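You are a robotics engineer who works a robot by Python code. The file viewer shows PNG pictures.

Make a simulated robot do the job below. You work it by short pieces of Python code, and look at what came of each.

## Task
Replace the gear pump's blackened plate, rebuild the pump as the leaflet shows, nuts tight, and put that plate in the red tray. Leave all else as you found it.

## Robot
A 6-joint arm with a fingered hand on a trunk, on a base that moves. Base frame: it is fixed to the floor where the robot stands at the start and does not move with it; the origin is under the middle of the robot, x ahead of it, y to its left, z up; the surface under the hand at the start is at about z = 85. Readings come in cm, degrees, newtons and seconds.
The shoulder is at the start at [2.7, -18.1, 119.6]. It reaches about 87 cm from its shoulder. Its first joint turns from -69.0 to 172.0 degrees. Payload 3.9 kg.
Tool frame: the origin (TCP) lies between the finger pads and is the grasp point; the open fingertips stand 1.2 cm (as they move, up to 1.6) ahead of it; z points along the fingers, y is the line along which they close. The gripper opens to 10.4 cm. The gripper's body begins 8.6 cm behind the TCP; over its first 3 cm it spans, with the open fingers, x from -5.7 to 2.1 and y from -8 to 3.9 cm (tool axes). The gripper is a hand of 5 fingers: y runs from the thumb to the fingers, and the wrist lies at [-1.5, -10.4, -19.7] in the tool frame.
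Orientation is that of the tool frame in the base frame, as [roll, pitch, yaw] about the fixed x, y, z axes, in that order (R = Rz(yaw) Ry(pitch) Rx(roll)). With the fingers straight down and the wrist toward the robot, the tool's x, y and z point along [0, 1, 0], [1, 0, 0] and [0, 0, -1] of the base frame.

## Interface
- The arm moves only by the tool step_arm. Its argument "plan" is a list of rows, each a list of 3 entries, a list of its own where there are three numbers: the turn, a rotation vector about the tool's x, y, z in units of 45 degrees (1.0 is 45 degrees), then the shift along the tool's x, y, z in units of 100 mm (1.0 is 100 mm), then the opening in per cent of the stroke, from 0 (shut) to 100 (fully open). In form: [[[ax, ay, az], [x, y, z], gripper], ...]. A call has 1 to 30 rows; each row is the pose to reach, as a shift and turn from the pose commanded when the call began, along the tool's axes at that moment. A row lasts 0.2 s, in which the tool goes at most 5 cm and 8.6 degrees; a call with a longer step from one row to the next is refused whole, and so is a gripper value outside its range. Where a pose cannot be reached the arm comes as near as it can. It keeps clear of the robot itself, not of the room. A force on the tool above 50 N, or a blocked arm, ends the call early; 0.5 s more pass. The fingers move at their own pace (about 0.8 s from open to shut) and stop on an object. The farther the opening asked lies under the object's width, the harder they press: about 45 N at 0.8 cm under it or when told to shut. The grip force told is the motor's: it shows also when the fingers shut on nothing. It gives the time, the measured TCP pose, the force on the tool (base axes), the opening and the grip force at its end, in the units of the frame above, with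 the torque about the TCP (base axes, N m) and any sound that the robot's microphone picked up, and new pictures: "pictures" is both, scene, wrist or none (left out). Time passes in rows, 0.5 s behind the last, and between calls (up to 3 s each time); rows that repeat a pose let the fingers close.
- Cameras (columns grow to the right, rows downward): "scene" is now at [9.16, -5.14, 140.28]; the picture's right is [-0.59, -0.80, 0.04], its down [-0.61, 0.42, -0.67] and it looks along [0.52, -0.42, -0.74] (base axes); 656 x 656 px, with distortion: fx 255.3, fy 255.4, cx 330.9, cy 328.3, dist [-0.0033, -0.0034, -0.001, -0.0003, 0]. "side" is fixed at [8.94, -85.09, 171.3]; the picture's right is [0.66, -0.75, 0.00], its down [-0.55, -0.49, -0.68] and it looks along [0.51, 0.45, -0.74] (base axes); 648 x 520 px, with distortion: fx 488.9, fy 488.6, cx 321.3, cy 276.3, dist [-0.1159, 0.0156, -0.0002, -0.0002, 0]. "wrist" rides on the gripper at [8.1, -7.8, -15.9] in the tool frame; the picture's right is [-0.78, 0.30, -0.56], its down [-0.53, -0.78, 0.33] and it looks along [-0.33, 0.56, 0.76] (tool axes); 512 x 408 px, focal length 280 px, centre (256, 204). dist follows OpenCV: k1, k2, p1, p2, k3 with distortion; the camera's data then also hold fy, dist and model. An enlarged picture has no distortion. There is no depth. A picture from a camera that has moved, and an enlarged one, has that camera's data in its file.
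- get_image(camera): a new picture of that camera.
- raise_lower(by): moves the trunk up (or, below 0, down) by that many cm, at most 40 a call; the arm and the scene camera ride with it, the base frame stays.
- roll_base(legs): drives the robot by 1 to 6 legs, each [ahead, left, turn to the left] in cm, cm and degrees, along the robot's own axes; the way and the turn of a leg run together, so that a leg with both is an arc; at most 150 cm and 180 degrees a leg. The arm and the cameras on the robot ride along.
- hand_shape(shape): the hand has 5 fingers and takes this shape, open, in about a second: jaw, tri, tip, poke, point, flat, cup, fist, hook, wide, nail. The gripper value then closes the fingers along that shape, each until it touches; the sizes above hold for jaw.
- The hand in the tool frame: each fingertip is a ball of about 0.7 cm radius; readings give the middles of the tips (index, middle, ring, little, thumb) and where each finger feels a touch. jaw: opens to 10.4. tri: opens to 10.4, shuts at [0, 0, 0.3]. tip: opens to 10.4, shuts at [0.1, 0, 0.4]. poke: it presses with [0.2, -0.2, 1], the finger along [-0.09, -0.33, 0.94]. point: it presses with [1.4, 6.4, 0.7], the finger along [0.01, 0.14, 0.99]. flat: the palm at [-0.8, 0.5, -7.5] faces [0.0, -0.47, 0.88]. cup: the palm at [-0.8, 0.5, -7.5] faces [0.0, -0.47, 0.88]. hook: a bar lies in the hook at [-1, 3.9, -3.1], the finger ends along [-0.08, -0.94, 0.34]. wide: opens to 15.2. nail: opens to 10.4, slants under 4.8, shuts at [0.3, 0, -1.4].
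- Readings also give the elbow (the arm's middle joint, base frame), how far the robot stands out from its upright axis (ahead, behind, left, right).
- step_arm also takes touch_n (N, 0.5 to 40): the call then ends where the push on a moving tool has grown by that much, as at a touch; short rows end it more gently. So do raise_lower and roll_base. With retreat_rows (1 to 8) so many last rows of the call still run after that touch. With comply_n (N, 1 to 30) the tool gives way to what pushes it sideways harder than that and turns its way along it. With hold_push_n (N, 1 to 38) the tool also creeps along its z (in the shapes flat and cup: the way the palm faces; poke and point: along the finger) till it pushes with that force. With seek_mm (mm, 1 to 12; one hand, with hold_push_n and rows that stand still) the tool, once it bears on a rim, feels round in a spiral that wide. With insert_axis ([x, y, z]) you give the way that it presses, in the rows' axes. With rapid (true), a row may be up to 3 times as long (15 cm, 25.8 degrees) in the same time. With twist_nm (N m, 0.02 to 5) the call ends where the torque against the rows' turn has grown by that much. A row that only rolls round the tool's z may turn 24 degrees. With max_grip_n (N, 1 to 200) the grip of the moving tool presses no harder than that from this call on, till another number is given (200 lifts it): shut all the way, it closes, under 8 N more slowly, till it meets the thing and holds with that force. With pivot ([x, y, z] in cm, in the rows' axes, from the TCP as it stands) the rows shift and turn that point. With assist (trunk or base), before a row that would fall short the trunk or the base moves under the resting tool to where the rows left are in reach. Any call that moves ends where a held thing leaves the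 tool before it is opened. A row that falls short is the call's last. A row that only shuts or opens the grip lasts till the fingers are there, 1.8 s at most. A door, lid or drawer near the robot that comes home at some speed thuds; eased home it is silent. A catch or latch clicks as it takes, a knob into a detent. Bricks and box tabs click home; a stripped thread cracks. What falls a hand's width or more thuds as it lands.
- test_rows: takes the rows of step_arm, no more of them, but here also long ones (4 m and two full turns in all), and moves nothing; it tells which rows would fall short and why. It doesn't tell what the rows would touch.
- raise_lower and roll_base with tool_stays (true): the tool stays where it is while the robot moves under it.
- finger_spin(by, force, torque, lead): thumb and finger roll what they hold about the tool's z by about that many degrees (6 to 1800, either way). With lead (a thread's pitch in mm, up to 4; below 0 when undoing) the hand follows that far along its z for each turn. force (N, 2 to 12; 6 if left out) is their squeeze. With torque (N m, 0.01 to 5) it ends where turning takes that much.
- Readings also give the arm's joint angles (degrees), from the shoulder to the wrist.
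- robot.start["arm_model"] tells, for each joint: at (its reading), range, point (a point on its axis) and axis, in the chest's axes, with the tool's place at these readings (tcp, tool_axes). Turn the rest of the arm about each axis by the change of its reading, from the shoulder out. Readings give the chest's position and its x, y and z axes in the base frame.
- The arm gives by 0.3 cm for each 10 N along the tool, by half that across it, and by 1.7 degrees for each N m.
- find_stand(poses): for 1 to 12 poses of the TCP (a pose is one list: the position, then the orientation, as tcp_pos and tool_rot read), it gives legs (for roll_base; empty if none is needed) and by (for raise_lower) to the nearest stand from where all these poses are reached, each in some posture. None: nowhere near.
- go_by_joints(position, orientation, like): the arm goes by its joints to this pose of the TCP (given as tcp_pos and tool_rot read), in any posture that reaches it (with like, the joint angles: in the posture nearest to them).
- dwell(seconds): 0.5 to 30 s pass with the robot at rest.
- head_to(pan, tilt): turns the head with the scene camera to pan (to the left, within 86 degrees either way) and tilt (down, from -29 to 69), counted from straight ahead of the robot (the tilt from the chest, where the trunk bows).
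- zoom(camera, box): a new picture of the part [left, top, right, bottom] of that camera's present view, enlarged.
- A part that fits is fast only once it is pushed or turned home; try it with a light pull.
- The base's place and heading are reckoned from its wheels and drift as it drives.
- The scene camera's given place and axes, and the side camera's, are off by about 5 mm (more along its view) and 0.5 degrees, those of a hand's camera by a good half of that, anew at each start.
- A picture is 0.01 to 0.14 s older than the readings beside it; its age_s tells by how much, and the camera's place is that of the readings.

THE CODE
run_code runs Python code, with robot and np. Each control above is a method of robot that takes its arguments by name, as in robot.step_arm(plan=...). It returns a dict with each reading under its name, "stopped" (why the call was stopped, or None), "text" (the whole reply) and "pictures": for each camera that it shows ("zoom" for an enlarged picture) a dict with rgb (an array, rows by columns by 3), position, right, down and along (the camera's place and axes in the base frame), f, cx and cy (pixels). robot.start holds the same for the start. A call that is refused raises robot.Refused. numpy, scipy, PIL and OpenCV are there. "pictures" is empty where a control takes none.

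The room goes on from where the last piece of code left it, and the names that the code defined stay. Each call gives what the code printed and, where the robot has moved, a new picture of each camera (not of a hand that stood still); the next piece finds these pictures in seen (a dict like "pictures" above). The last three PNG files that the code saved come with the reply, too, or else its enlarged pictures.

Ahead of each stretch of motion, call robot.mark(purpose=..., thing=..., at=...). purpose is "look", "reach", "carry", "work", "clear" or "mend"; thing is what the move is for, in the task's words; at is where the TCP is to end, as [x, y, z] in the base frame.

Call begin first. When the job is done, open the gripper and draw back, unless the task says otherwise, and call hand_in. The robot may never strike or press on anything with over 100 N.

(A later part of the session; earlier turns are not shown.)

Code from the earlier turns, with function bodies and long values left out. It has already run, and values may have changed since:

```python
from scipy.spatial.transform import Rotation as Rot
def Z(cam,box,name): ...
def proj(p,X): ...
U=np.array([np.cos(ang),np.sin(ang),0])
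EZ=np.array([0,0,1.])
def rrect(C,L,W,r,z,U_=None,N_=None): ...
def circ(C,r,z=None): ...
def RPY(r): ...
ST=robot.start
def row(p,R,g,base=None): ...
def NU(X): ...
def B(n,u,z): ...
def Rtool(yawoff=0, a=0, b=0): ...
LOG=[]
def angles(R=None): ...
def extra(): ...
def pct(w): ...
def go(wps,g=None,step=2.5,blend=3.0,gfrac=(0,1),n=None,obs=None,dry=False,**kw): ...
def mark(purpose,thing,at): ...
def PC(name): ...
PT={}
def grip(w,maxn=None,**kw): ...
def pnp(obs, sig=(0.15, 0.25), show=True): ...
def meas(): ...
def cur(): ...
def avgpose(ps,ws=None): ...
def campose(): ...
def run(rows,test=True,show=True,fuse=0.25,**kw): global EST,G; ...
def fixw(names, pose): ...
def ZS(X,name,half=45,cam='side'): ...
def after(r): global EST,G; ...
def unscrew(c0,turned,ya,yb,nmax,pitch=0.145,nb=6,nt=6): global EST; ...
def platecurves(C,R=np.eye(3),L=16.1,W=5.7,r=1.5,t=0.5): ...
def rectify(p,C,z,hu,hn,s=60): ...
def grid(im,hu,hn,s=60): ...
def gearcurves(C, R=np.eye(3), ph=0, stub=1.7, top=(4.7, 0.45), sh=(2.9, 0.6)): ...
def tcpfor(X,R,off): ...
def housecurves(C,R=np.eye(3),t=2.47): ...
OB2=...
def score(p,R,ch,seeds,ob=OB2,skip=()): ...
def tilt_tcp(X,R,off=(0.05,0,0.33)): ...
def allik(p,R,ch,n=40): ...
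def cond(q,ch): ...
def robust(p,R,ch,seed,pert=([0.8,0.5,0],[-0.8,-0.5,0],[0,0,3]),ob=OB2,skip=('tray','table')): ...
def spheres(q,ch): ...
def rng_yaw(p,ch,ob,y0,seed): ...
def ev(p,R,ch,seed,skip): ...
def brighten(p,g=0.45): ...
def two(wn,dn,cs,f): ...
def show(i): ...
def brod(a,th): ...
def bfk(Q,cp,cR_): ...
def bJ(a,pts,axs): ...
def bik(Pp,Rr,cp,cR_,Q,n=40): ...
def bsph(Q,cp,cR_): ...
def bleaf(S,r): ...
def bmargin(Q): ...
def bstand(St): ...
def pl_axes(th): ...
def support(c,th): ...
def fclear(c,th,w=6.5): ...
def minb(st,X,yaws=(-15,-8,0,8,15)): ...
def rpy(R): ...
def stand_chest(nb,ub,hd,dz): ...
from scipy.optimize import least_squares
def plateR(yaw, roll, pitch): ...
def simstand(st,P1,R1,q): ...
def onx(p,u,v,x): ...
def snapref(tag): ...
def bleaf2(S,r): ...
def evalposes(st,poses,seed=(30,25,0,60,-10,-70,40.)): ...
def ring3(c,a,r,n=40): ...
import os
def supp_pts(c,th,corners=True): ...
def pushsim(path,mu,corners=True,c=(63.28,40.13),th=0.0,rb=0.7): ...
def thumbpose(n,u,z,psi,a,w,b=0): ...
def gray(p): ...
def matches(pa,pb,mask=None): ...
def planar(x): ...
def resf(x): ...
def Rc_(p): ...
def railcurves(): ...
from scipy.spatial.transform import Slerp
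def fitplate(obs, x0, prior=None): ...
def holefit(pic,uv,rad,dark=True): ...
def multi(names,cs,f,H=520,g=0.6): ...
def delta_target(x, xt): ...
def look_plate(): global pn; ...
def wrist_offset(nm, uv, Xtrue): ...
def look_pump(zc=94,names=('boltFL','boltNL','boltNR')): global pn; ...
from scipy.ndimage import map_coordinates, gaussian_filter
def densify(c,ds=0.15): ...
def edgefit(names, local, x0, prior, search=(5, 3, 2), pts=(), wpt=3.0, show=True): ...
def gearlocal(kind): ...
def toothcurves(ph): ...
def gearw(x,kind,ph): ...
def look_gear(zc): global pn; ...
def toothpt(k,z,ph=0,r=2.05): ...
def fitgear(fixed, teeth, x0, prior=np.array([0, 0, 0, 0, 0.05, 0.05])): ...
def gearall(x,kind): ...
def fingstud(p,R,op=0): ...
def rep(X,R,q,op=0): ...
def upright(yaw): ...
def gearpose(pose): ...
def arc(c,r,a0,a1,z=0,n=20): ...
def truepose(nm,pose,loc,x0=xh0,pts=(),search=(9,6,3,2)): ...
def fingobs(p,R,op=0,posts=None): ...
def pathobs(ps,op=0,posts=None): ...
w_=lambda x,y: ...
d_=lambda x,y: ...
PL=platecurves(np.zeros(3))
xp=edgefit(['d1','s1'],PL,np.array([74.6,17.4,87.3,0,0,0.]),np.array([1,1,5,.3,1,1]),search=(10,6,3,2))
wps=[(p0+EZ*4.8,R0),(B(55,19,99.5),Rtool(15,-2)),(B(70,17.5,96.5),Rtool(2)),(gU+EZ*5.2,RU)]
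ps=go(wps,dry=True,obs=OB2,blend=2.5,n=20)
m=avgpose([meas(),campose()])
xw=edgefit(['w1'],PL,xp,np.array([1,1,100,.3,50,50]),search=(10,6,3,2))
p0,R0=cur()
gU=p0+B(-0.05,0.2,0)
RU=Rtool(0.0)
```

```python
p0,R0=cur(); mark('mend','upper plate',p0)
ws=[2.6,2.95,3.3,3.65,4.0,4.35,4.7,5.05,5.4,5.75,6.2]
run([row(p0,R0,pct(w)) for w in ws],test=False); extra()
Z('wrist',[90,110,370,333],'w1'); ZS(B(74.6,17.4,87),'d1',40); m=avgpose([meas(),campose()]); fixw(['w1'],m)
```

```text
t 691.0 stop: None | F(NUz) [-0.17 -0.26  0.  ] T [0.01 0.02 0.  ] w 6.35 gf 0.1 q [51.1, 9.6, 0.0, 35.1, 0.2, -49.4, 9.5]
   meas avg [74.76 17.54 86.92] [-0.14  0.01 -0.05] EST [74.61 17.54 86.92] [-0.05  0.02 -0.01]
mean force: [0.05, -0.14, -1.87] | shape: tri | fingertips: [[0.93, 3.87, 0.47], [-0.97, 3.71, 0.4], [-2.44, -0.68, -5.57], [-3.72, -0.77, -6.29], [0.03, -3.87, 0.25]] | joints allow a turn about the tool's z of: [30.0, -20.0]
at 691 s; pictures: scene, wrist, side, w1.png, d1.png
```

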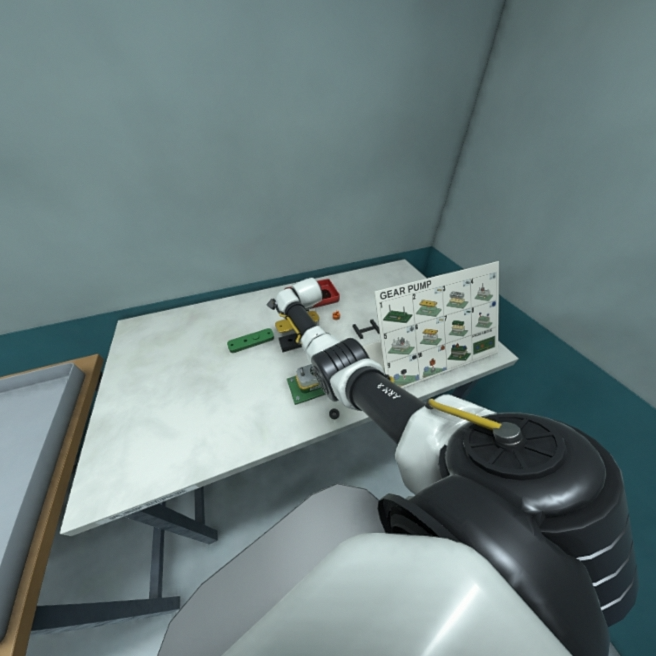

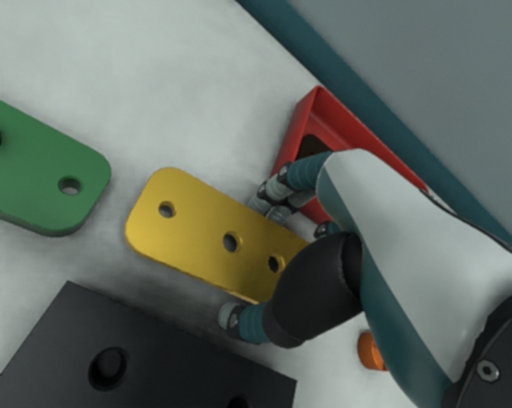

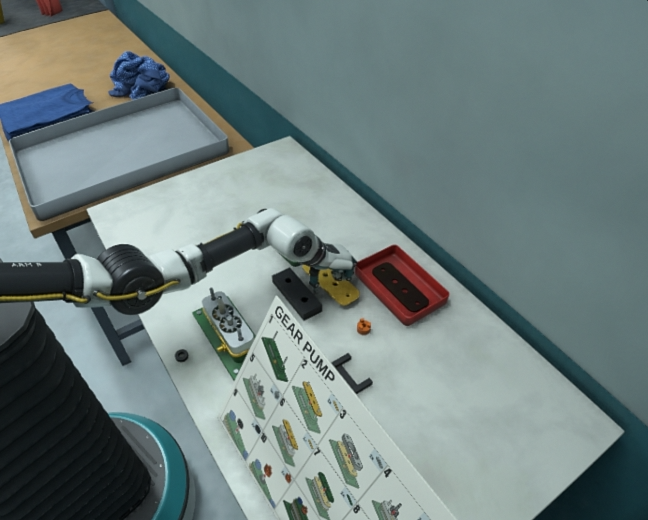

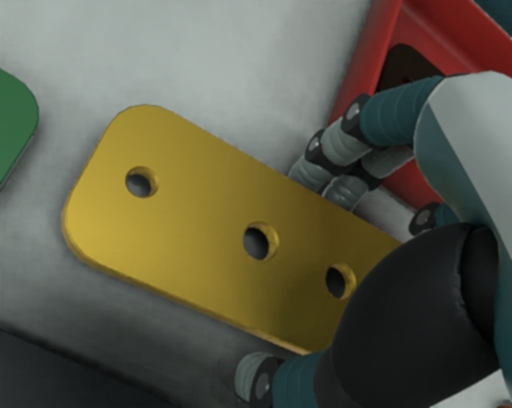

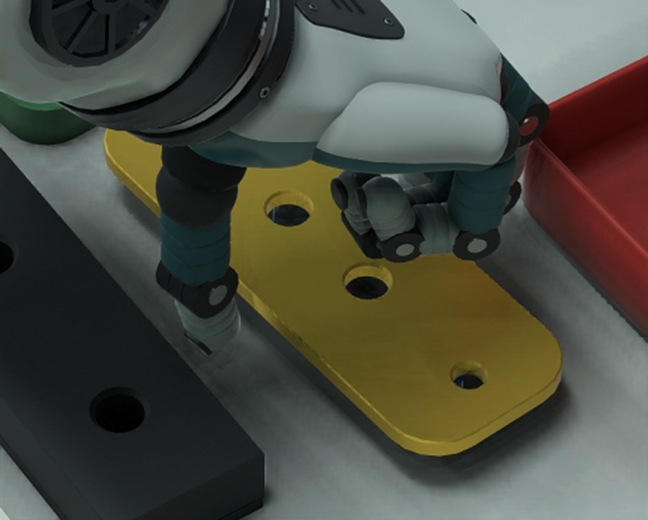

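```python
xq=edgefit(['w1','d1'],PL,np.array([74.8,17.4,87.3,0,0,0.]),np.array([1,1,1,.3,.3,.3]),search=(10,6,3,2))
multi(['w1','d1'],platecurves(B(*xq[:3]),plateR(*xq[3:])),'o.png',H=600)
print(NU(m[0]),'rel',NU(B(*xq[:3])-m[0]))
# fingertip balls in the side picture, as a check of the hand's height
tips=[m[0]+m[1]@np.array(f) for f in (ST['fingertips'][0],ST['fingertips'][1],ST['fingertips'][4])]
def ballc(X,p,r=0.7):
    d=X-p['position']; d/=np.linalg.norm(d); a=np.cross(d,EZ); a/=np.linalg.norm(a); b=np.cross(d,a)
    return np.array([X+r*(a*np.cos(t)+b*np.sin(t)) for t in np.linspace(0,2*np.pi,30)])
multi(['d1'],[ballc(X,PC('d1')) for X in tips],'o2.png',H=800)
```

```text
edgefit [74.74 17.36 87.6   3.91  3.38 -0.21] inliers 285 of 532
[74.76 17.54 86.92] rel [-0.02 -0.18  0.68]
at 691 s; pictures: o.png, o2.png
```

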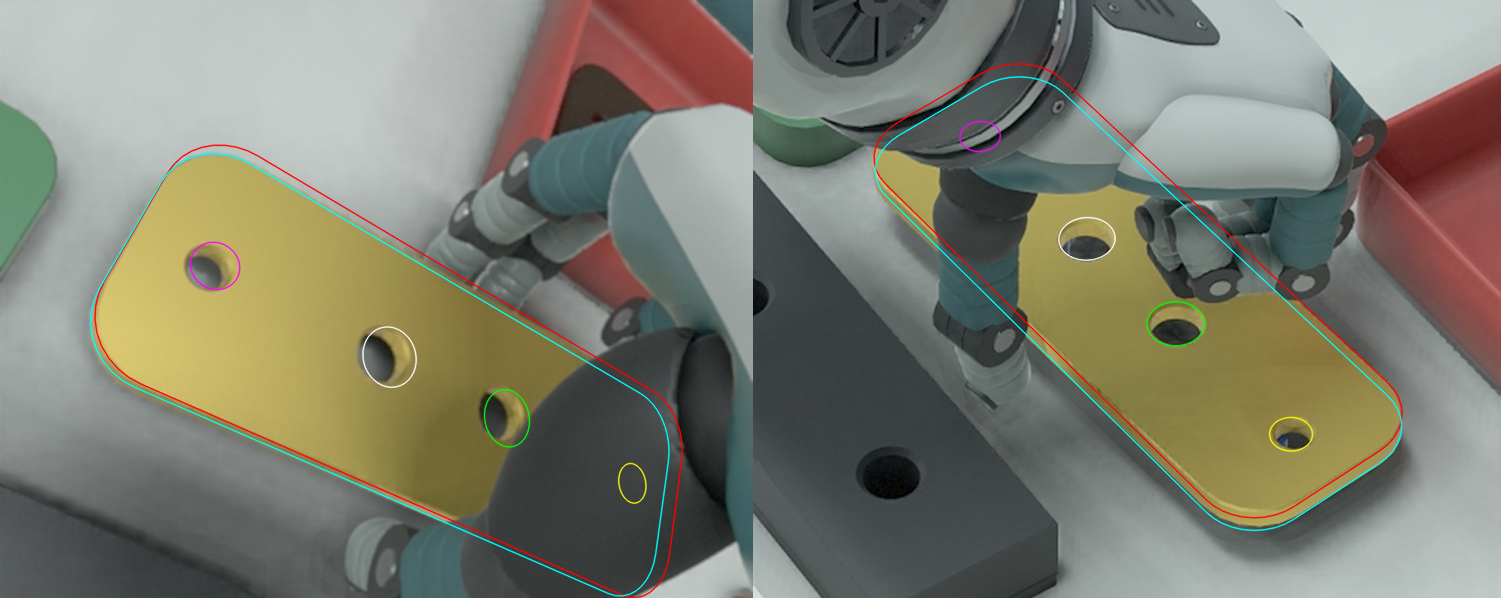

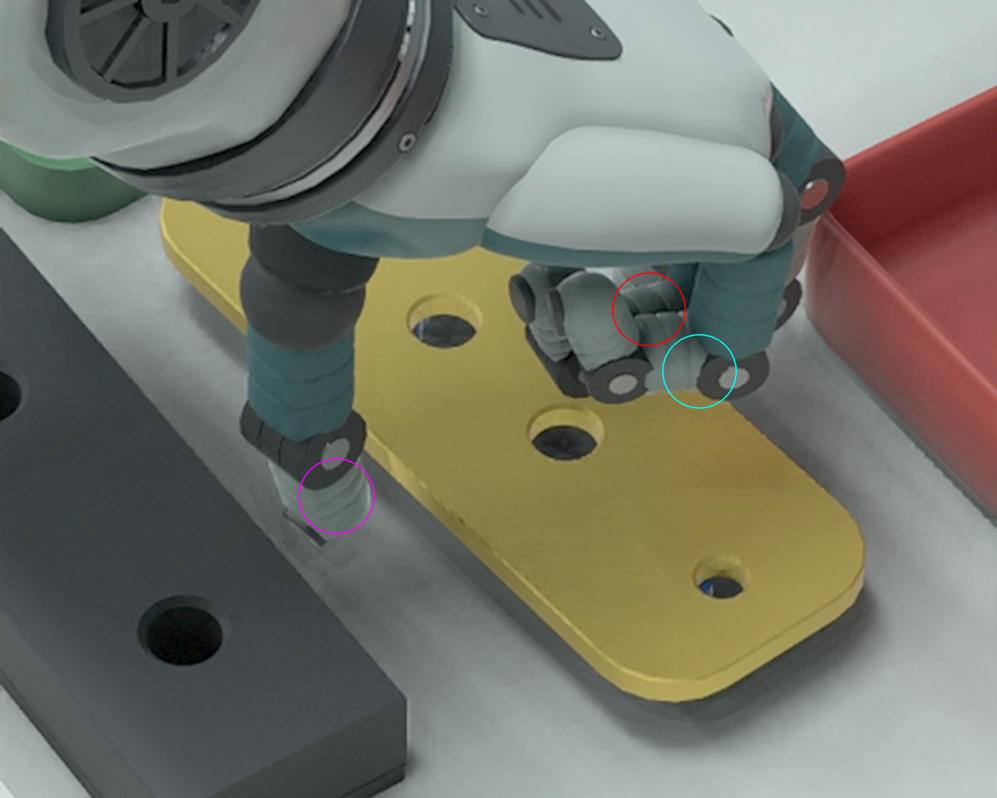

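```python
Z('wrist',[30,150,354,408],'w0')
xs_=edgefit(['d1'],PL,np.array([74.8,17.4,87.29,3.9,0,0.]),np.array([1,1,300,.3,30,30]),search=(10,6,3,2))
multi(['d1'],platecurves(B(*xs_[:3]),plateR(*xs_[3:])),'o2.png',H=700)
fixw(['w0'],m)
HL=[np.array([PT['hold_c1']+B(-4.9,0,0),PT['hold_c1'],PT['hold_c2'],PT['hold_c3']]),circ(PT['holdL'],0.8),circ(PT['holdR'],0.8)]
multi(['w0'],HL+platecurves(B(*xs_[:3]),plateR(*xs_[3:])),'o.png',H=900)
```

```text
edgefit [74.86 17.14 87.29  4.83  2.09 -0.16] inliers 255 of 372
at 691 s; pictures: o2.png, o.png
```

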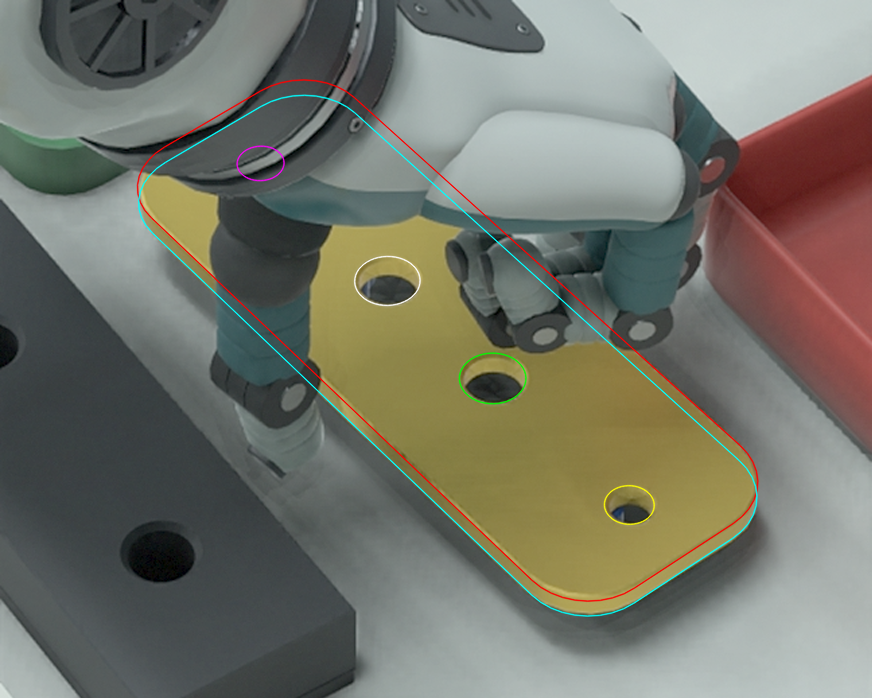

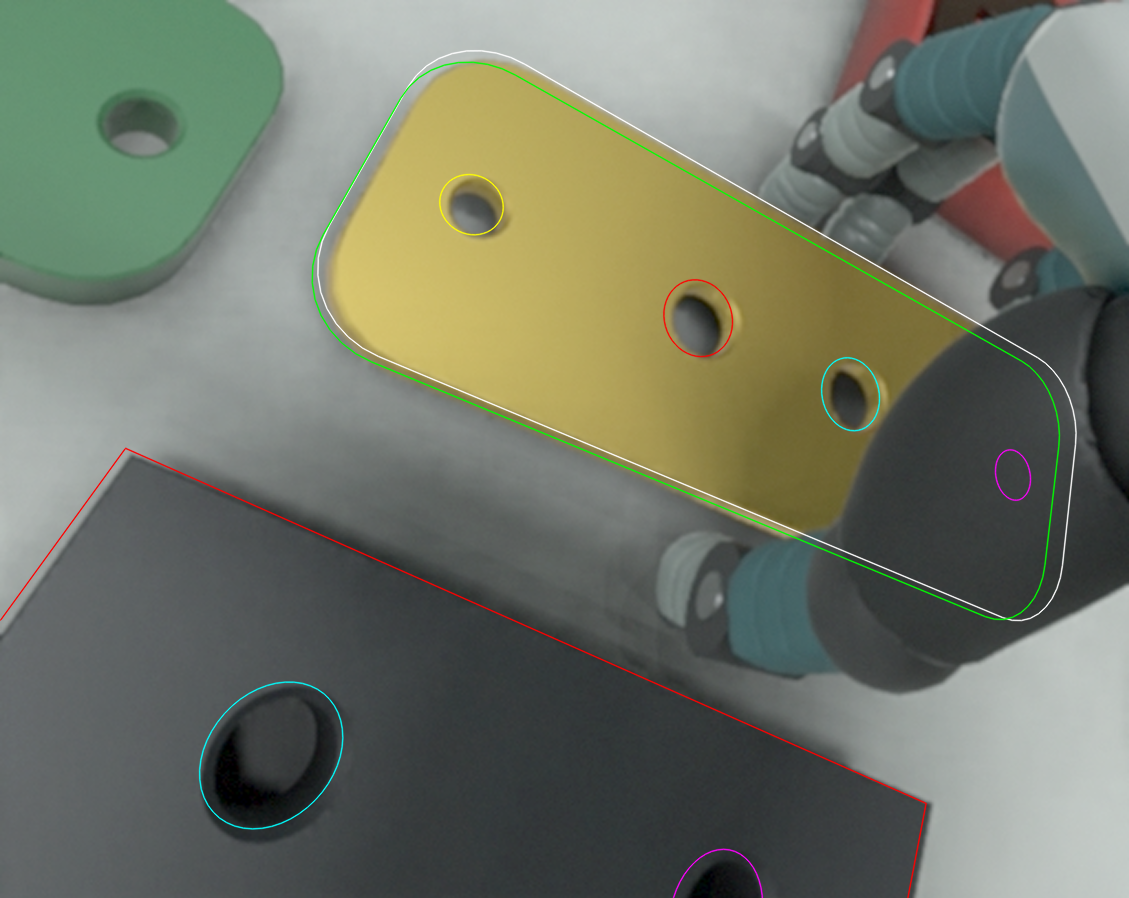

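```python
Z('wrist',[30,150,354,408],'w0'); s=900/408
pn=pnp([('w0','hold_c1',131/s,456/s),('w0','hold_c2',931/s,803/s),('w0','holdL',272/s,763/s)]); fixw(['w0','w1'],pn[:2])
xq=edgefit(['w1','d1'],PL,xs_,np.array([1,1,1,.3,.3,.3]),search=(6,3,2))
multi(['w1','d1'],platecurves(B(*xq[:3]),plateR(*xq[3:])),'o.png',H=600); os.remove('w0.png')
print('rel',NU(B(*xq[:3])-pn[0]))
```

```text
pnp [74.8  17.48 86.87] [-0.44 -0.1  -0.14] by cam [74.79 17.48 86.92] read [74.61 17.54 86.92] res [-0.07  0.   -0.02  0.04  0.08 -0.04]
edgefit [74.83 17.29 87.36  4.05  1.66  1.12] inliers 425 of 688
rel [ 0.03 -0.19  0.49]
at 691 s; pictures: o.png
```

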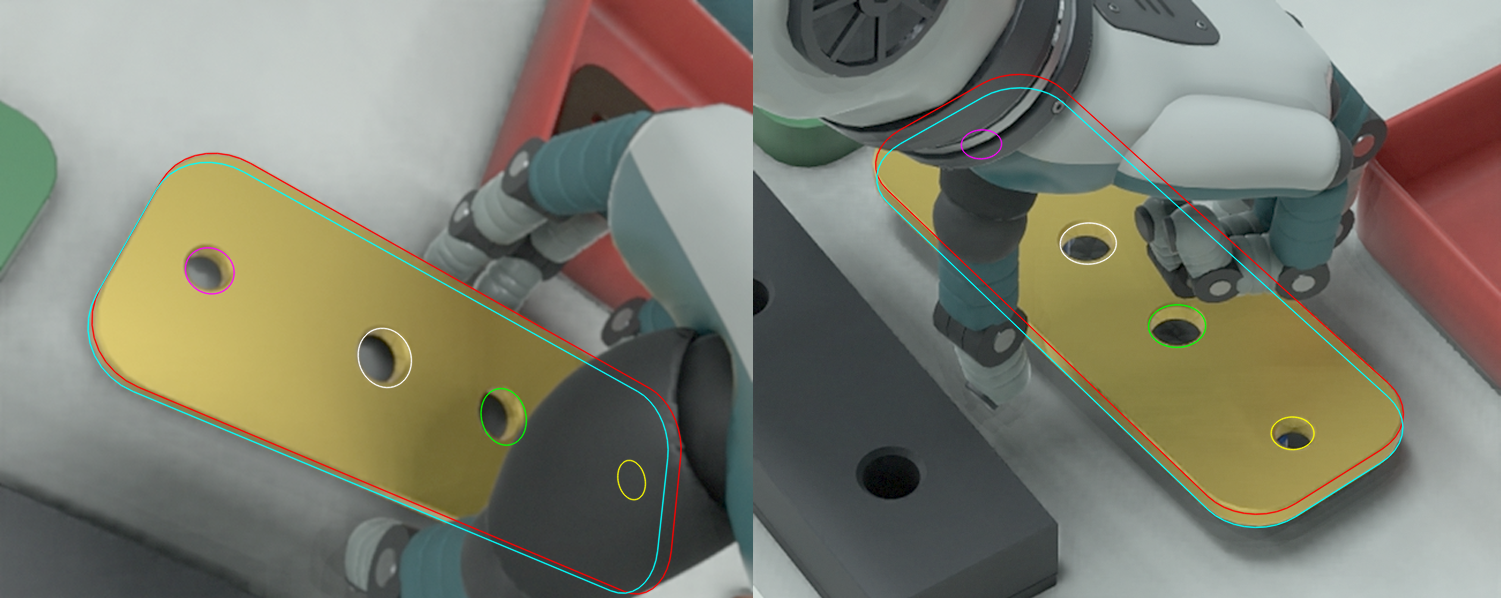

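```python
p0,R0=cur(); RU=Rtool(4.3,0.5,0.0); gU=p0+B(0.02,-0.17,0.39)
mark('mend','upper plate',gU)
run([row((p0+gU)/2,Rtool(2.1,0.2),pct(6.3)),row(gU,RU,pct(6.3)),row(gU,RU,pct(6.3))],max_grip_n=19)
grip(0,19); extra()
Z('wrist',[90,110,370,333],'w1'); ZS(B(74.6,17.4,87),'d1',40); m=avgpose([meas(),campose()]); fixw(['w1'],m)
```

```text
t 691.9 stop: None | F(NUz) [0.45 0.92 0.9 ] T [0.03 0.   0.  ] w 6.47 gf 0.1 q [51.1, 10.1, 0.0, 36.5, 3.7, -50.3, 3.5]
   meas avg [74.69 17.46 87.29] [4.14 0.46 0.08] EST [74.64 17.39 87.3 ] [4.26 0.49 0.02]
t 693.3 stop: None | F(NUz) [ 1.84 -0.49 -0.4 ] T [-0.01  0.04 -0.03] w 5.09 gf 18.9 q [51.0, 10.1, 0.0, 36.5, 3.8, -50.3, 3.5]
   meas avg [74.71 17.45 87.26] [4.12 0.44 0.09] EST [74.64 17.39 87.3 ] [4.26 0.49 0.02]
mean force: [0.72, -0.2, 0.18] | shape: tri | fingertips: [[0.84, 3.4, 0.4], [-0.76, 3.4, 0.39], [-2.47, -0.68, -6.05], [-3.62, -0.83, -6.61], [0.07, -3.39, 0.33]] | touch: [[0.86, 2.87, 0.39], [-0.79, 2.84, 0.42], -, -, [-0.06, -2.87, 0.31]] | joints allow a turn about the tool's z of: [40.0, -20.0]
at 693 s; pictures: scene, wrist, side, w1.png, d1.png
```

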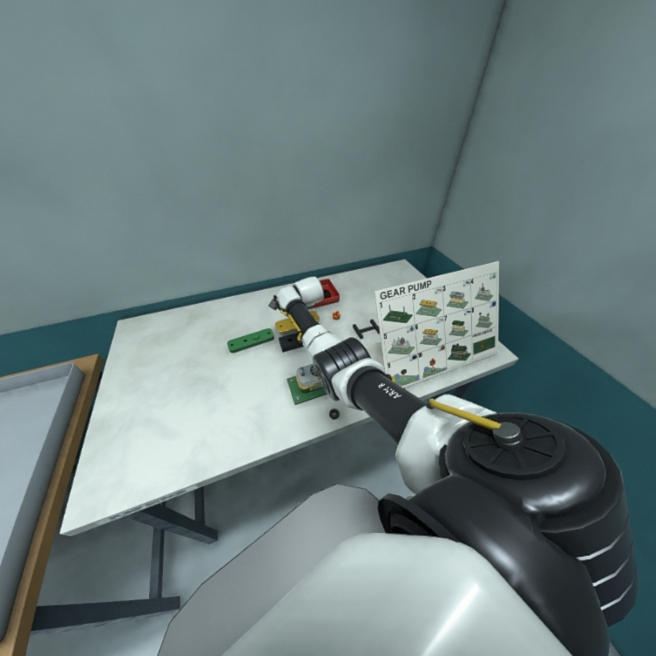

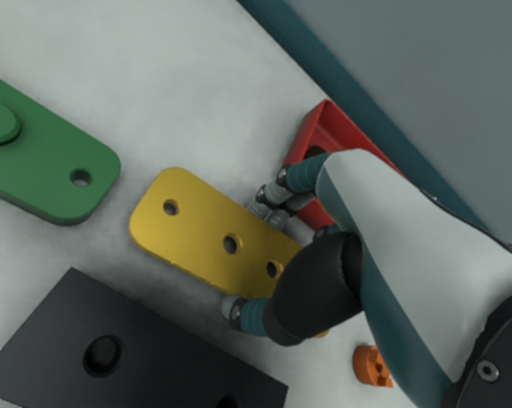

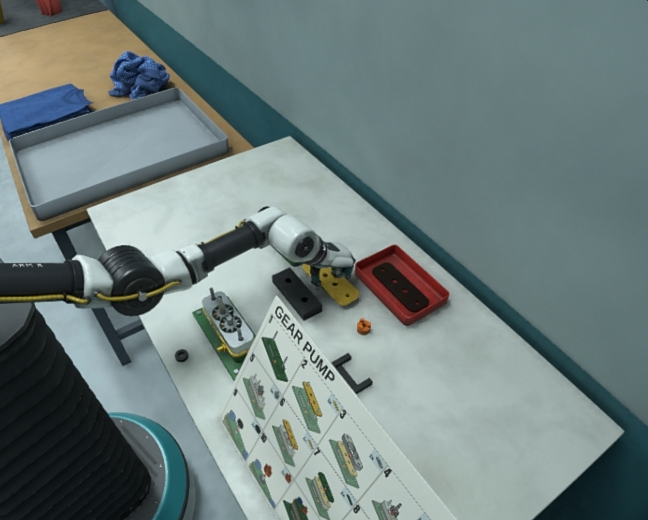

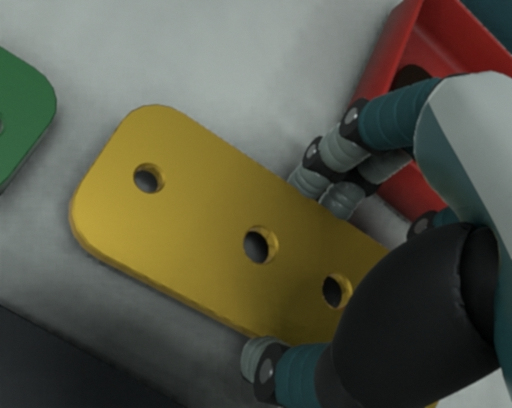

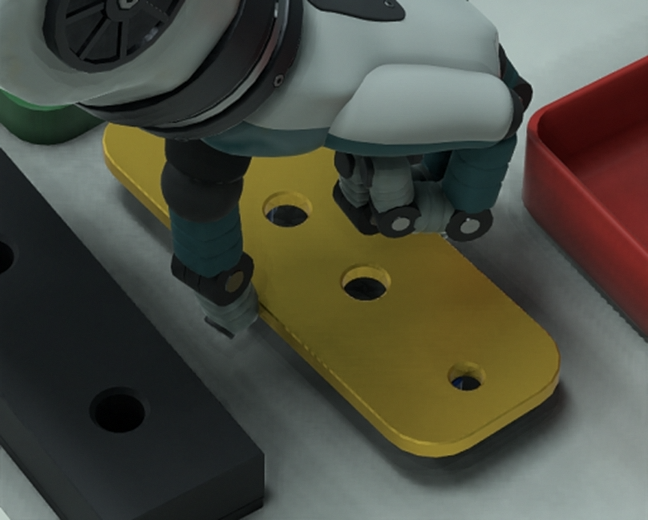

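```python
p0,R0=cur(); hU=B(48.405,17.785,97.65); RH=Rtool(0.6,0.3,0)
mark('carry','upper plate',B(48.405,17.785,92.4))
run([row(p0+EZ*z,R0,0) for z in (0.15,0.5,1.0,1.4)]); extra()
ok=ST['grip_width']>4.0 and ST['ft_force'][2]<-2.5 and not ST['stopped']
if ok:
    go([(p0+B(-1,0,6),R0),(B(64,17.6,99),Rtool(2.5,0.3)),(B(51,17.78,99.0),RH),(hU,RH)],n=24,obs=OB2,blend=3); extra()
    look_pump(96,('boltNL','boltFL'))
    x0=np.r_[NU(pn[0])+[0,0,0.1],0.4,0,0]
    xq=edgefit(['w_a','d_a'],PL,x0,np.array([1,1,1,.3,.3,.3]),search=(8,5,3,2))
    multi(['w_a','d_a'],platecurves(B(*xq[:3]),plateR(*xq[3:])),'o.png',H=680)
```

```text
t 694.7 stop: None | F(NUz) [-0.3  -0.34 -4.  ] T [-0.01  0.    0.01] w 4.92 gf 18.8 q [50.0, 10.3, 0.0, 41.1, 3.9, -53.9, 3.8]
   meas avg [74.69 17.39 88.73] [4.12 0.42 0.05] EST [74.64 17.39 88.7 ] [4.26 0.49 0.02]
shape: tri | fingertips: [[0.86, 3.33, 0.38], [-0.85, 3.4, 0.38], [-2.45, -0.47, -6.58], [-3.64, -0.42, -7.13], [-0.04, -3.36, 0.27]] | touch: [[0.9, 2.93, 0.4], [-0.88, 2.88, 0.39], -, -, [0.05, -2.86, 0.28]] | joints allow a turn about the tool's z of: [40.0, -20.0]
check: margin 16.3 max dq 6.7 {'leaf': (9.8, 'palm'), 'stud': (7.7, 'palm'), 'gear': (1.4, 'palm'), 'table': (7.7, 'palm'), 'tray': (4.8, 'palm'), 'col': (2.0, 'elbow')} q end [  7.  11.   0. 127.   1. -98.  17.]
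t 700.6 stop: None | F(NUz) [-0.16  0.56 -4.2 ] T [-0.02 -0.   -0.02] w 4.9 gf 18.4 q [7.2, 11.7, 0.0, 127.1, 1.4, -98.0, 17.0]
   meas avg [48.48 17.82 97.58] [0.67 0.28 0.01] EST [48.4  17.79 97.65] [ 0.6  0.3 -0. ]
shape: tri | fingertips: [[0.86, 3.33, 0.38], [-0.89, 3.3, 0.43], [-2.46, -0.4, -6.53], [-3.64, -0.42, -7.13], [-0.16, -3.39, 0.29]] | touch: [[0.82, 2.83, 0.38], [-0.93, 2.92, 0.39], -, -, [-0.16, -2.92, 0.3]] | joints allow a turn about the tool's z of: [70.0, -110.0]
pnp [48.42 17.8  97.6 ] [ 0.75  0.23 -0.01] by cam [48.51 17.81 97.56] read [48.4  17.79 97.65] res [-0.    0.01  0.   -0.01]
edgefit [48.43 17.87 97.5   1.81  7.48  0.41] inliers 308 of 585
at 701 s; pictures: scene, wrist, side, o.png
```

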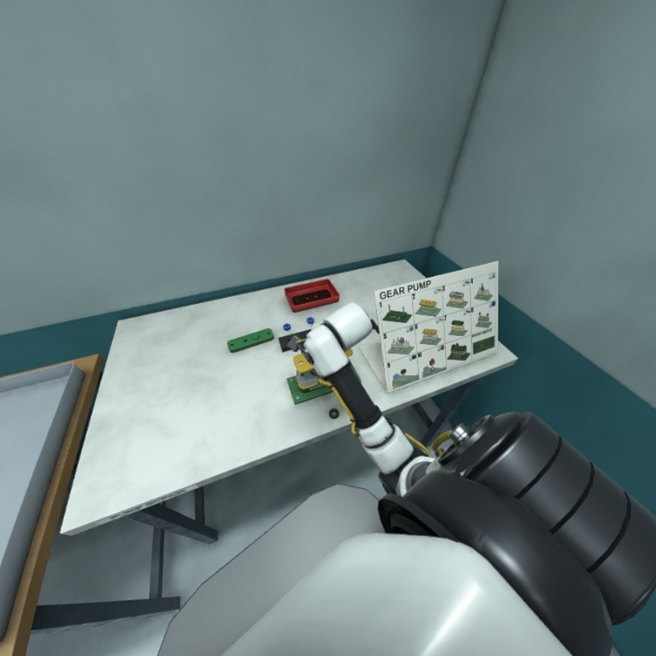

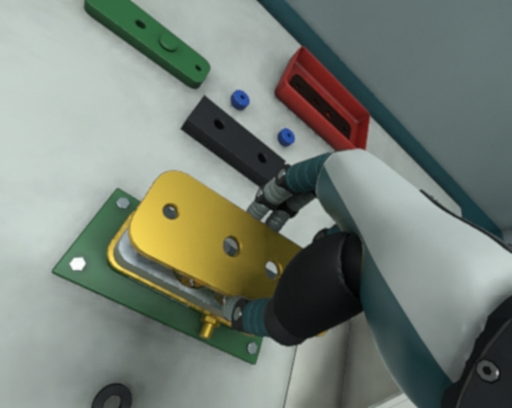

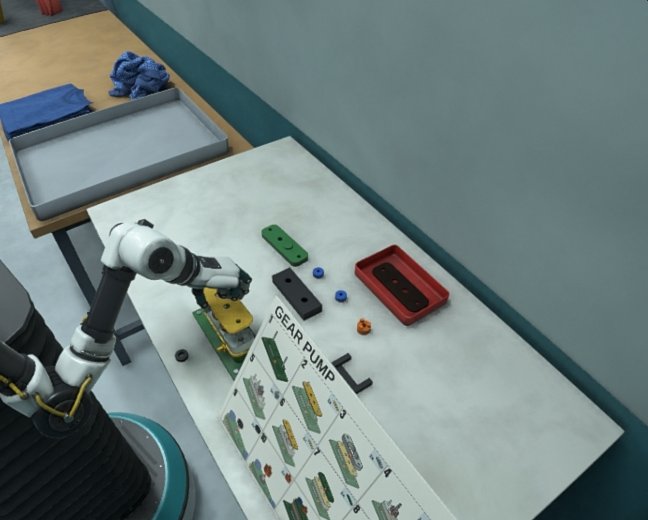

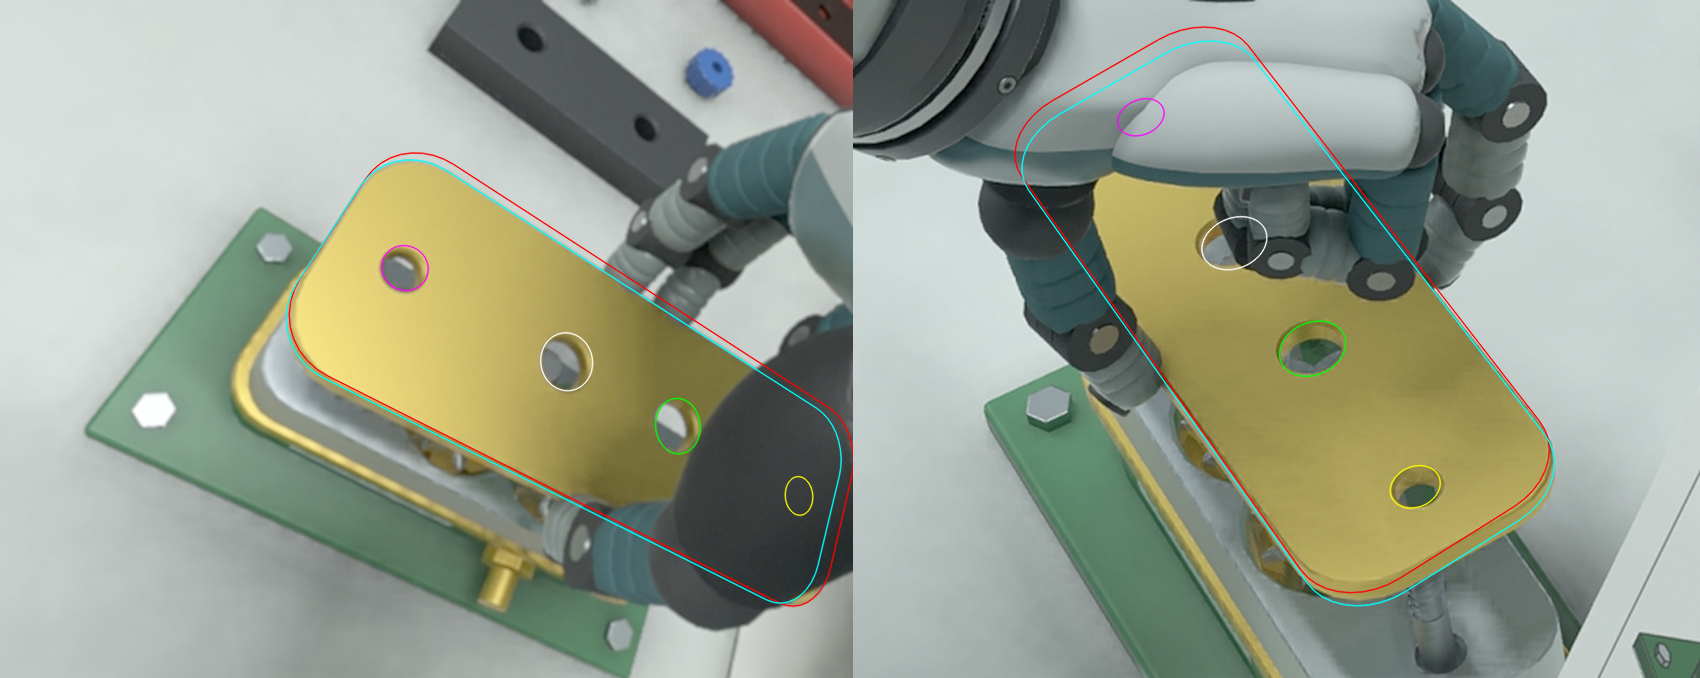

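```python
def visfit(names,L,W,r,t,holes,x0,search=(6,4,3,2),prior=np.array([1,1,1,.3,.3,.3]),extra_=(),ch=0.05):
    # top outline where it is a silhouette or a crease, bottom outline only where its side faces the camera
    x=np.array(x0,float); pics={n:PC(n) for n in names}
    ims={n:gaussian_filter(np.sqrt(pics[n]['rgb'].astype(float)),(0.8,0.8,0)) for n in names}
    top=densify(rrect([0,0,0],L,W,r,-ch)); bot=densify(rrect([0,0,0],L,W,r,-t+ch)); hs=[densify(circ(U*u,rr)) for u,rr in holes]+[densify(c) for c in extra_]
    Wf=lambda x,Lc: B(*x[:3])+Lc@plateR(*x[3:]).T
    x00=x.copy()
    for sr in search:
        ob=[]
        for n in names:
            def facing(c):
                tt=c[1:]-c[:-1]; nr=np.cross(tt,EZ); nr*=np.sign((nr*c[:-1]).sum(1))[:,None]
                return ((nr@plateR(*x[3:]).T)*(pics[n]['position']-Wf(x,c[:-1]))).sum(1)>0
            ft=~facing(top); fb=facing(bot)
            Lp=np.vstack([top[:-1][ft],bot[:-1][fb]]+[h[:-1] for h in hs]); Lq=np.vstack([top[1:][ft],bot[1:][fb]]+[h[1:] for h in hs])
            a=proj(pics[n],Wf(x,Lp)); b=proj(pics[n],Wf(x,Lq)); t_=b-a; t_/=np.linalg.norm(t_,axis=1)[:,None]+1e-9; nr=np.c_[-t_[:,1],t_[:,0]]
            s=np.arange(-sr-1,sr+1.01,0.25); xy=a[:,None]+s[None,:,None]*nr[:,None]; h,w=ims[n].shape[:2]
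            v=np.stack([map_coordinates(ims[n][...,k],[xy[...,1],xy[...,0]],order=1,mode='nearest') for k in range(3)],-1)
            g=np.linalg.norm(v[:,4:]-v[:,:-4],axis=-1); ss=s[2:-2]; i=g.argmax(1); gm=g.max(1)
            ok=(gm>0.35)&(i>0)&(i<len(ss)-1)&(a[:,0]>5)&(a[:,0]<w-5)&(a[:,1]>5)&(a[:,1]<h-5)
            sc=np.linalg.norm(B(*x[:3])-pics[n]['position'])/pics[n]['f']
            ob.append((n,Lp[ok],a[ok]+ss[i[ok]][:,None]*nr[ok],nr[ok],sc))
        f=lambda x: np.concatenate([((proj(pics[n],Wf(x,Lp))-tg)*nr).sum(1)*sc/0.03 for n,Lp,tg,nr,sc in ob]+[(x-x00)*prior])
        s_=least_squares(f,x,loss='cauchy',f_scale=1.0); x=s_.x
    print('visfit',np.round(x,2),'inliers',int((abs(s_.fun)<1).sum()),'of',len(s_.fun)); return x
PH=((-6.3,.52),(-1.8,.71),(1.8,.71),(6.3,.52))
xq=visfit(['w_a','d_a'],16.1,5.7,1.5,0.5,PH,np.array([48.42,17.85,97.5,1.5,0,0]))
xq2=visfit(['w_a','d_a'],16.1,5.7,1.5,0.5,PH,np.array([48.42,17.85,97.4,1.5,3,-1]))
multi(['w_a','d_a'],platecurves(B(*xq[:3]),plateR(*xq[3:])),'o.png',H=760)
```

```text
visfit [48.48 17.88 97.4   1.86  0.54  0.55] inliers 257 of 408
visfit [48.48 17.88 97.4   1.85  0.54  0.55] inliers 256 of 408
at 701 s; pictures: o.png
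```

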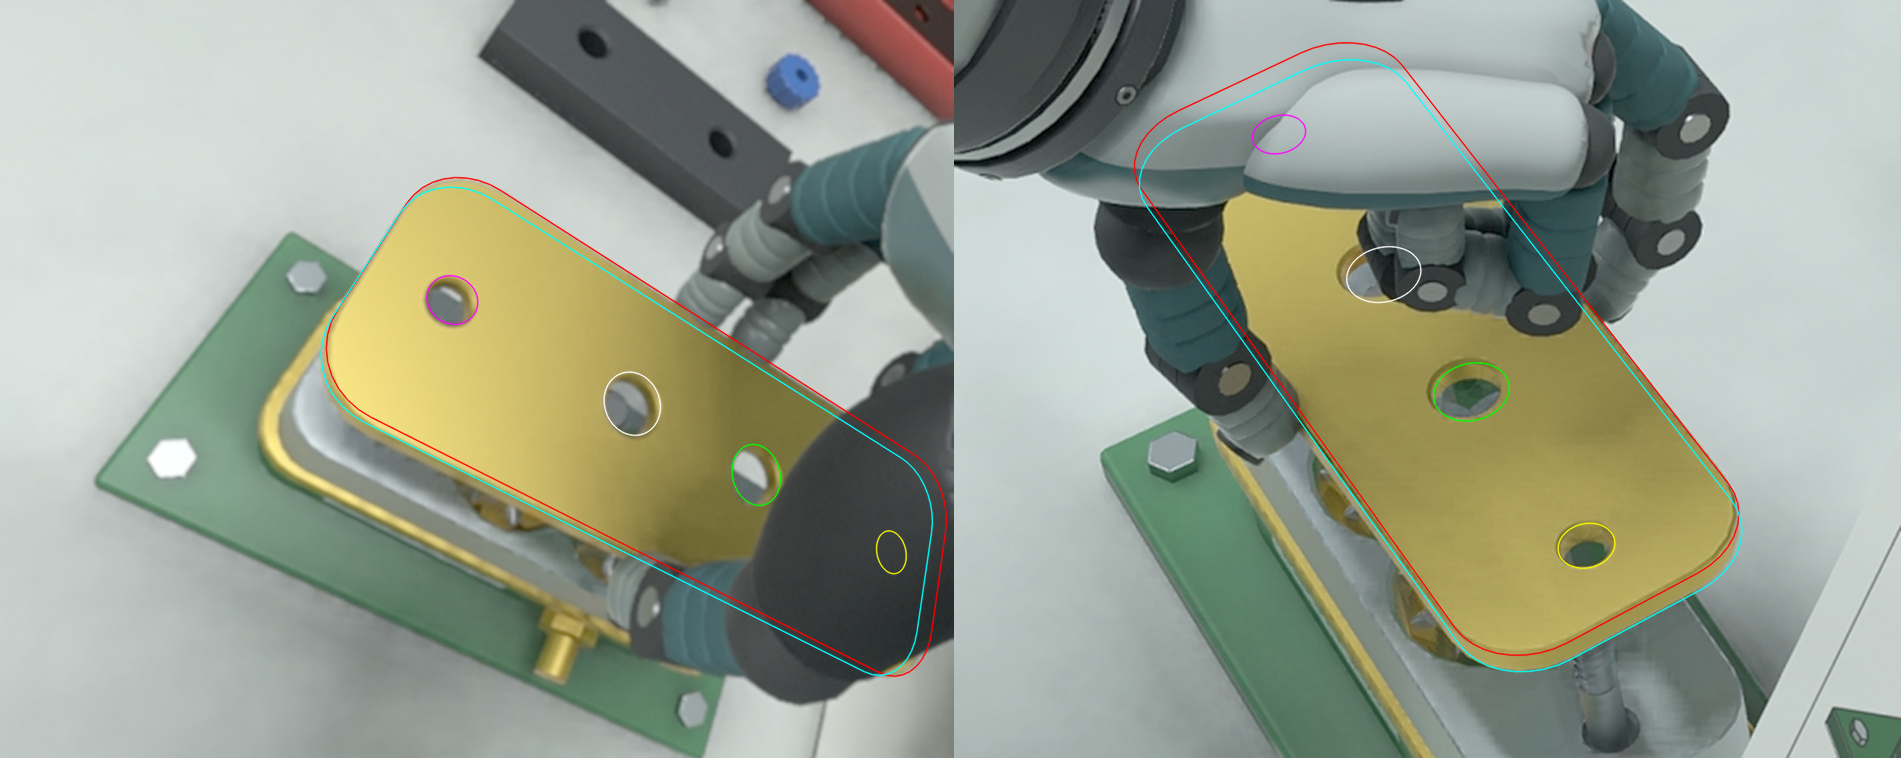

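```python
xq[0]-=0.02; xq[1]-=0.03
xt=np.array([48.405,17.785,97.3,0.4,0,0]); pA,RA=delta_target(xq,xt); p0,R0=cur(); print(NU(pA-p0),angles(RA))
rows=[row((p0+pA)/2,Slerp([0,1],Rot.from_matrix([R0,RA]))(0.5).as_matrix(),0),row(pA,RA,0)]+[row(pA-EZ*z,RA,0) for z in (0.25,0.6,1.0,1.35,1.6,1.7)]
run(rows,touch_n=2.5); extra()
look_pump(95,('boltNL','boltFL'))
xq=visfit(['w_a','d_a'],16.1,5.7,1.5,0.5,PH,np.r_[48.405,17.785,NU(pn[0])[2]-0.2,0.4,0,0])
multi(['w_a','d_a'],platecurves(B(*xq[:3]),plateR(*xq[3:])),'o.png',H=760)
```

```text
[-0.05 -0.07 -0.1 ] [-0.85 -0.24 -0.55]
t 702.5 stop: None | F(NUz) [-0.09 -1.53 -4.6 ] T [ 0.    0.01 -0.01] w 4.88 gf 18.8 q [5.6, 10.8, 0.0, 125.2, 0.1, -95.3, 18.0]
   meas avg [48.37 17.9  95.92] [-0.71 -0.06 -0.71] EST [48.35 17.72 95.85] [-0.85 -0.24 -0.55]
shape: tri | fingertips: [[0.86, 3.33, 0.38], [-0.89, 3.3, 0.43], [-2.46, -0.4, -6.53], [-3.64, -0.42, -7.13], [0.08, -3.36, 0.31]] | touch: [[0.87, 2.92, 0.4], [-0.91, 2.87, 0.41], -, -, [0.08, -2.91, 0.3]] | joints allow a turn about the tool's z of: [80.0, -110.0]
pnp [48.37 17.81 95.91] [-0.67 -0.02 -0.72] by cam [48.39 17.83 95.93] read [48.35 17.72 95.85] res [ 0.    0.   -0.01 -0.  ]
visfit [48.32 17.77 95.8  -0.56  0.78 -1.49] inliers 290 of 420
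at 703 s; pictures: scene, wrist, side, o.png
```

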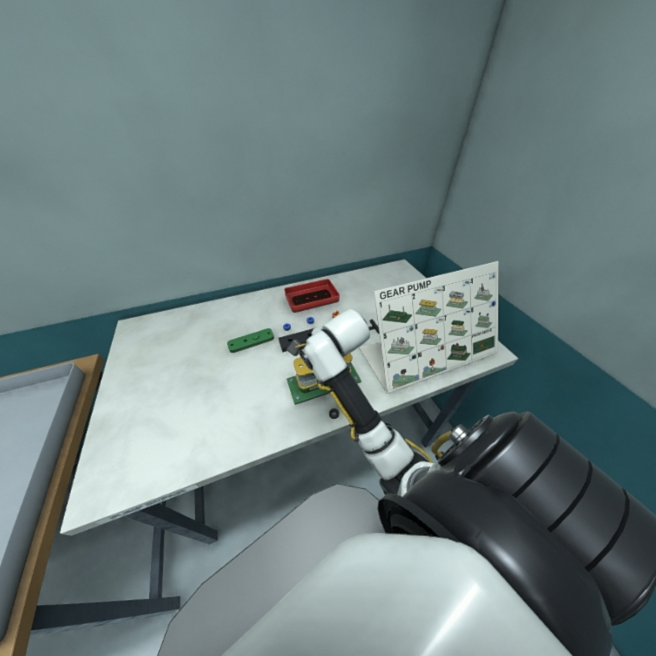

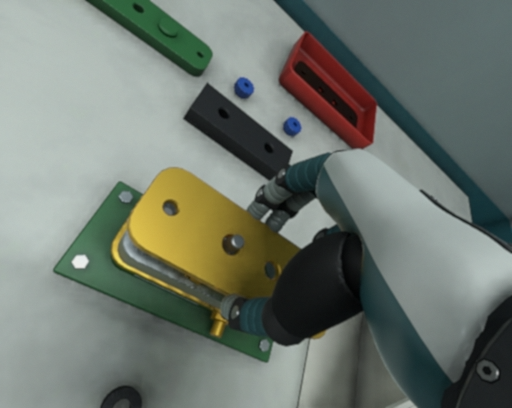

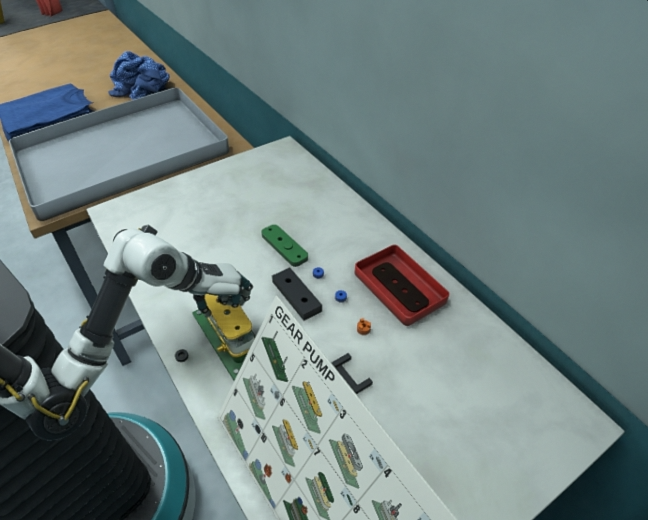

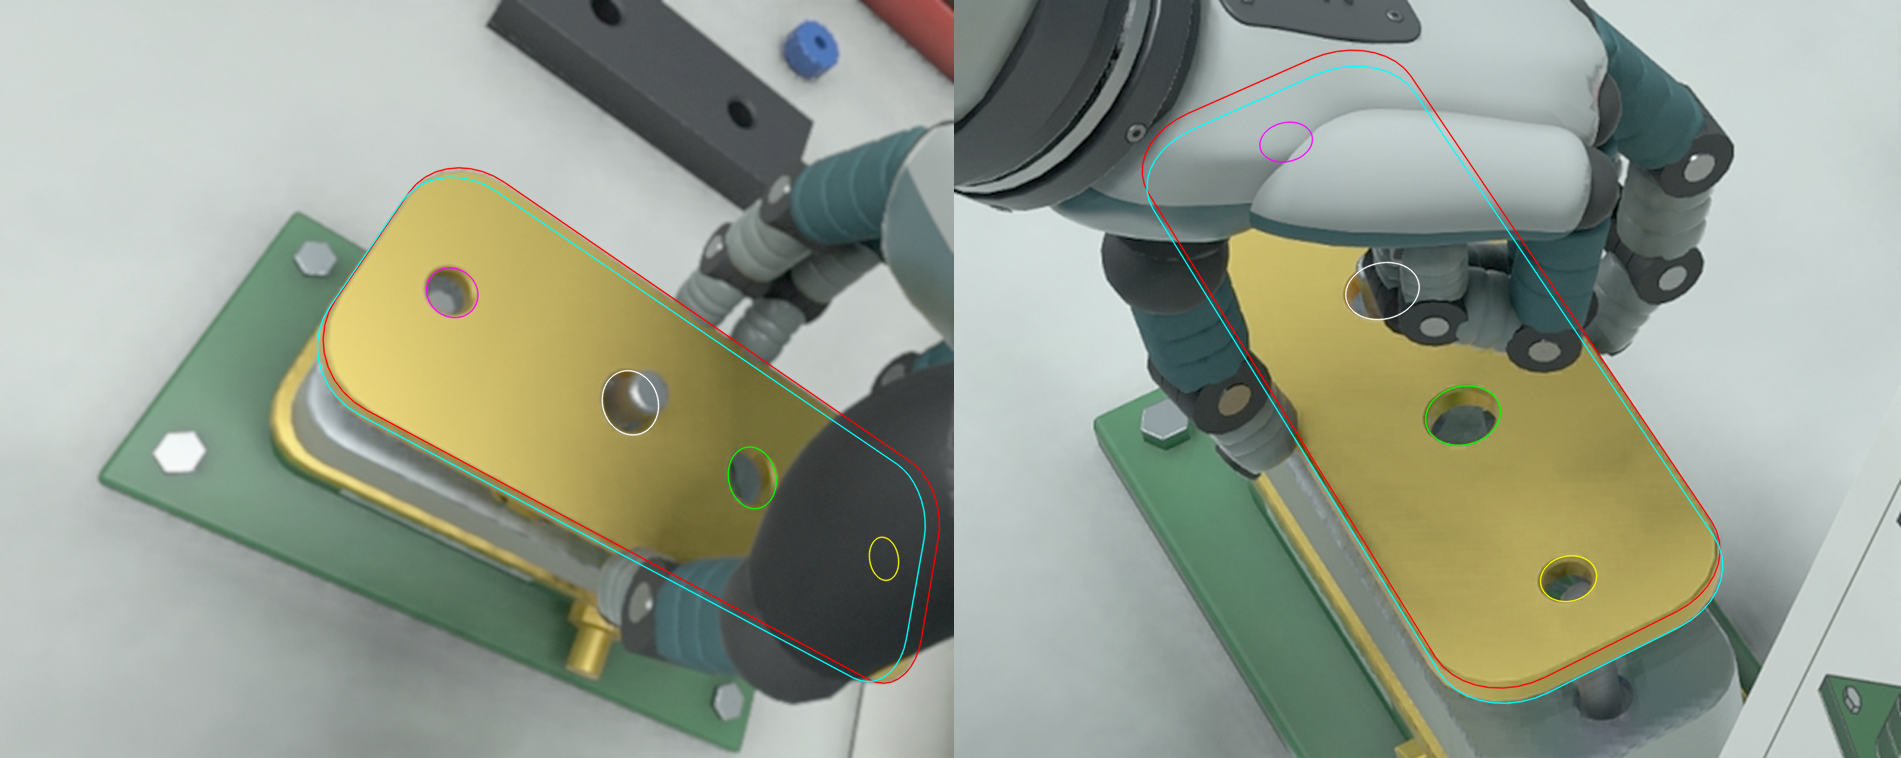

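```python
xt=np.array([48.41,17.785,95.65,0.35,0,-0.2]); pA,RA=delta_target(xq,xt); p0,R0=cur(); print(NU(pA-p0),angles(RA))
rows=[row((p0+pA)/2,Slerp([0,1],Rot.from_matrix([R0,RA]))(0.5).as_matrix(),0),row(pA,RA,0)]+[row(pA-EZ*z,RA,0) for z in (0.15,0.3,0.5,0.7,0.95,1.2,1.4,1.6,1.85,2.1,2.3)]
run(rows,touch_n=3.5); extra()
look_pump(93.5,('boltNL','boltFL'))
xq=visfit(['w_a','d_a'],16.1,5.7,1.5,0.5,PH,np.r_[48.405,17.785,NU(pn[0])[2]-0.1,0.4,0,0])
multi(['w_a','d_a'],platecurves(B(*xq[:3]),plateR(*xq[3:])),'o.png',H=760)
```

```text
[ 0.09  0.01 -0.15] [ 0.06  1.06 -1.33]
t 705.7 stop: None | F(NUz) [-1.07 -0.13 -4.2 ] T [-0.04 -0.01 -0.03] w 4.88 gf 18.3 q [4.0, 9.6, 0.0, 122.0, -1.3, -91.2, 16.4]
   meas avg [48.44 17.92 93.37] [ 0.01  0.93 -1.23] EST [48.44 17.73 93.4 ] [ 0.06  1.06 -1.33]
shape: tri | fingertips: [[0.86, 3.33, 0.38], [-0.89, 3.3, 0.43], [-2.46, -0.4, -6.53], [-3.64, -0.42, -7.13], [0.04, -3.42, 0.36]] | touch: [[0.84, 2.88, 0.41], [-0.92, 2.9, 0.43], -, -, [-0.03, -2.85, 0.3]] | joints allow a turn about the tool's z of: [80.0, -110.0]
pnp [48.48 17.8  93.42] [ 0.03  1.02 -1.24] by cam [48.42 17.91 93.43] read [48.44 17.73 93.4 ] res [ 0.01  0.   -0.01 -0.  ]
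visfit [48.52 17.81 93.22 -0.18 -1.49  0.79] inliers 258 of 430
at 706 s; pictures: scene, wrist, side, o.png
```

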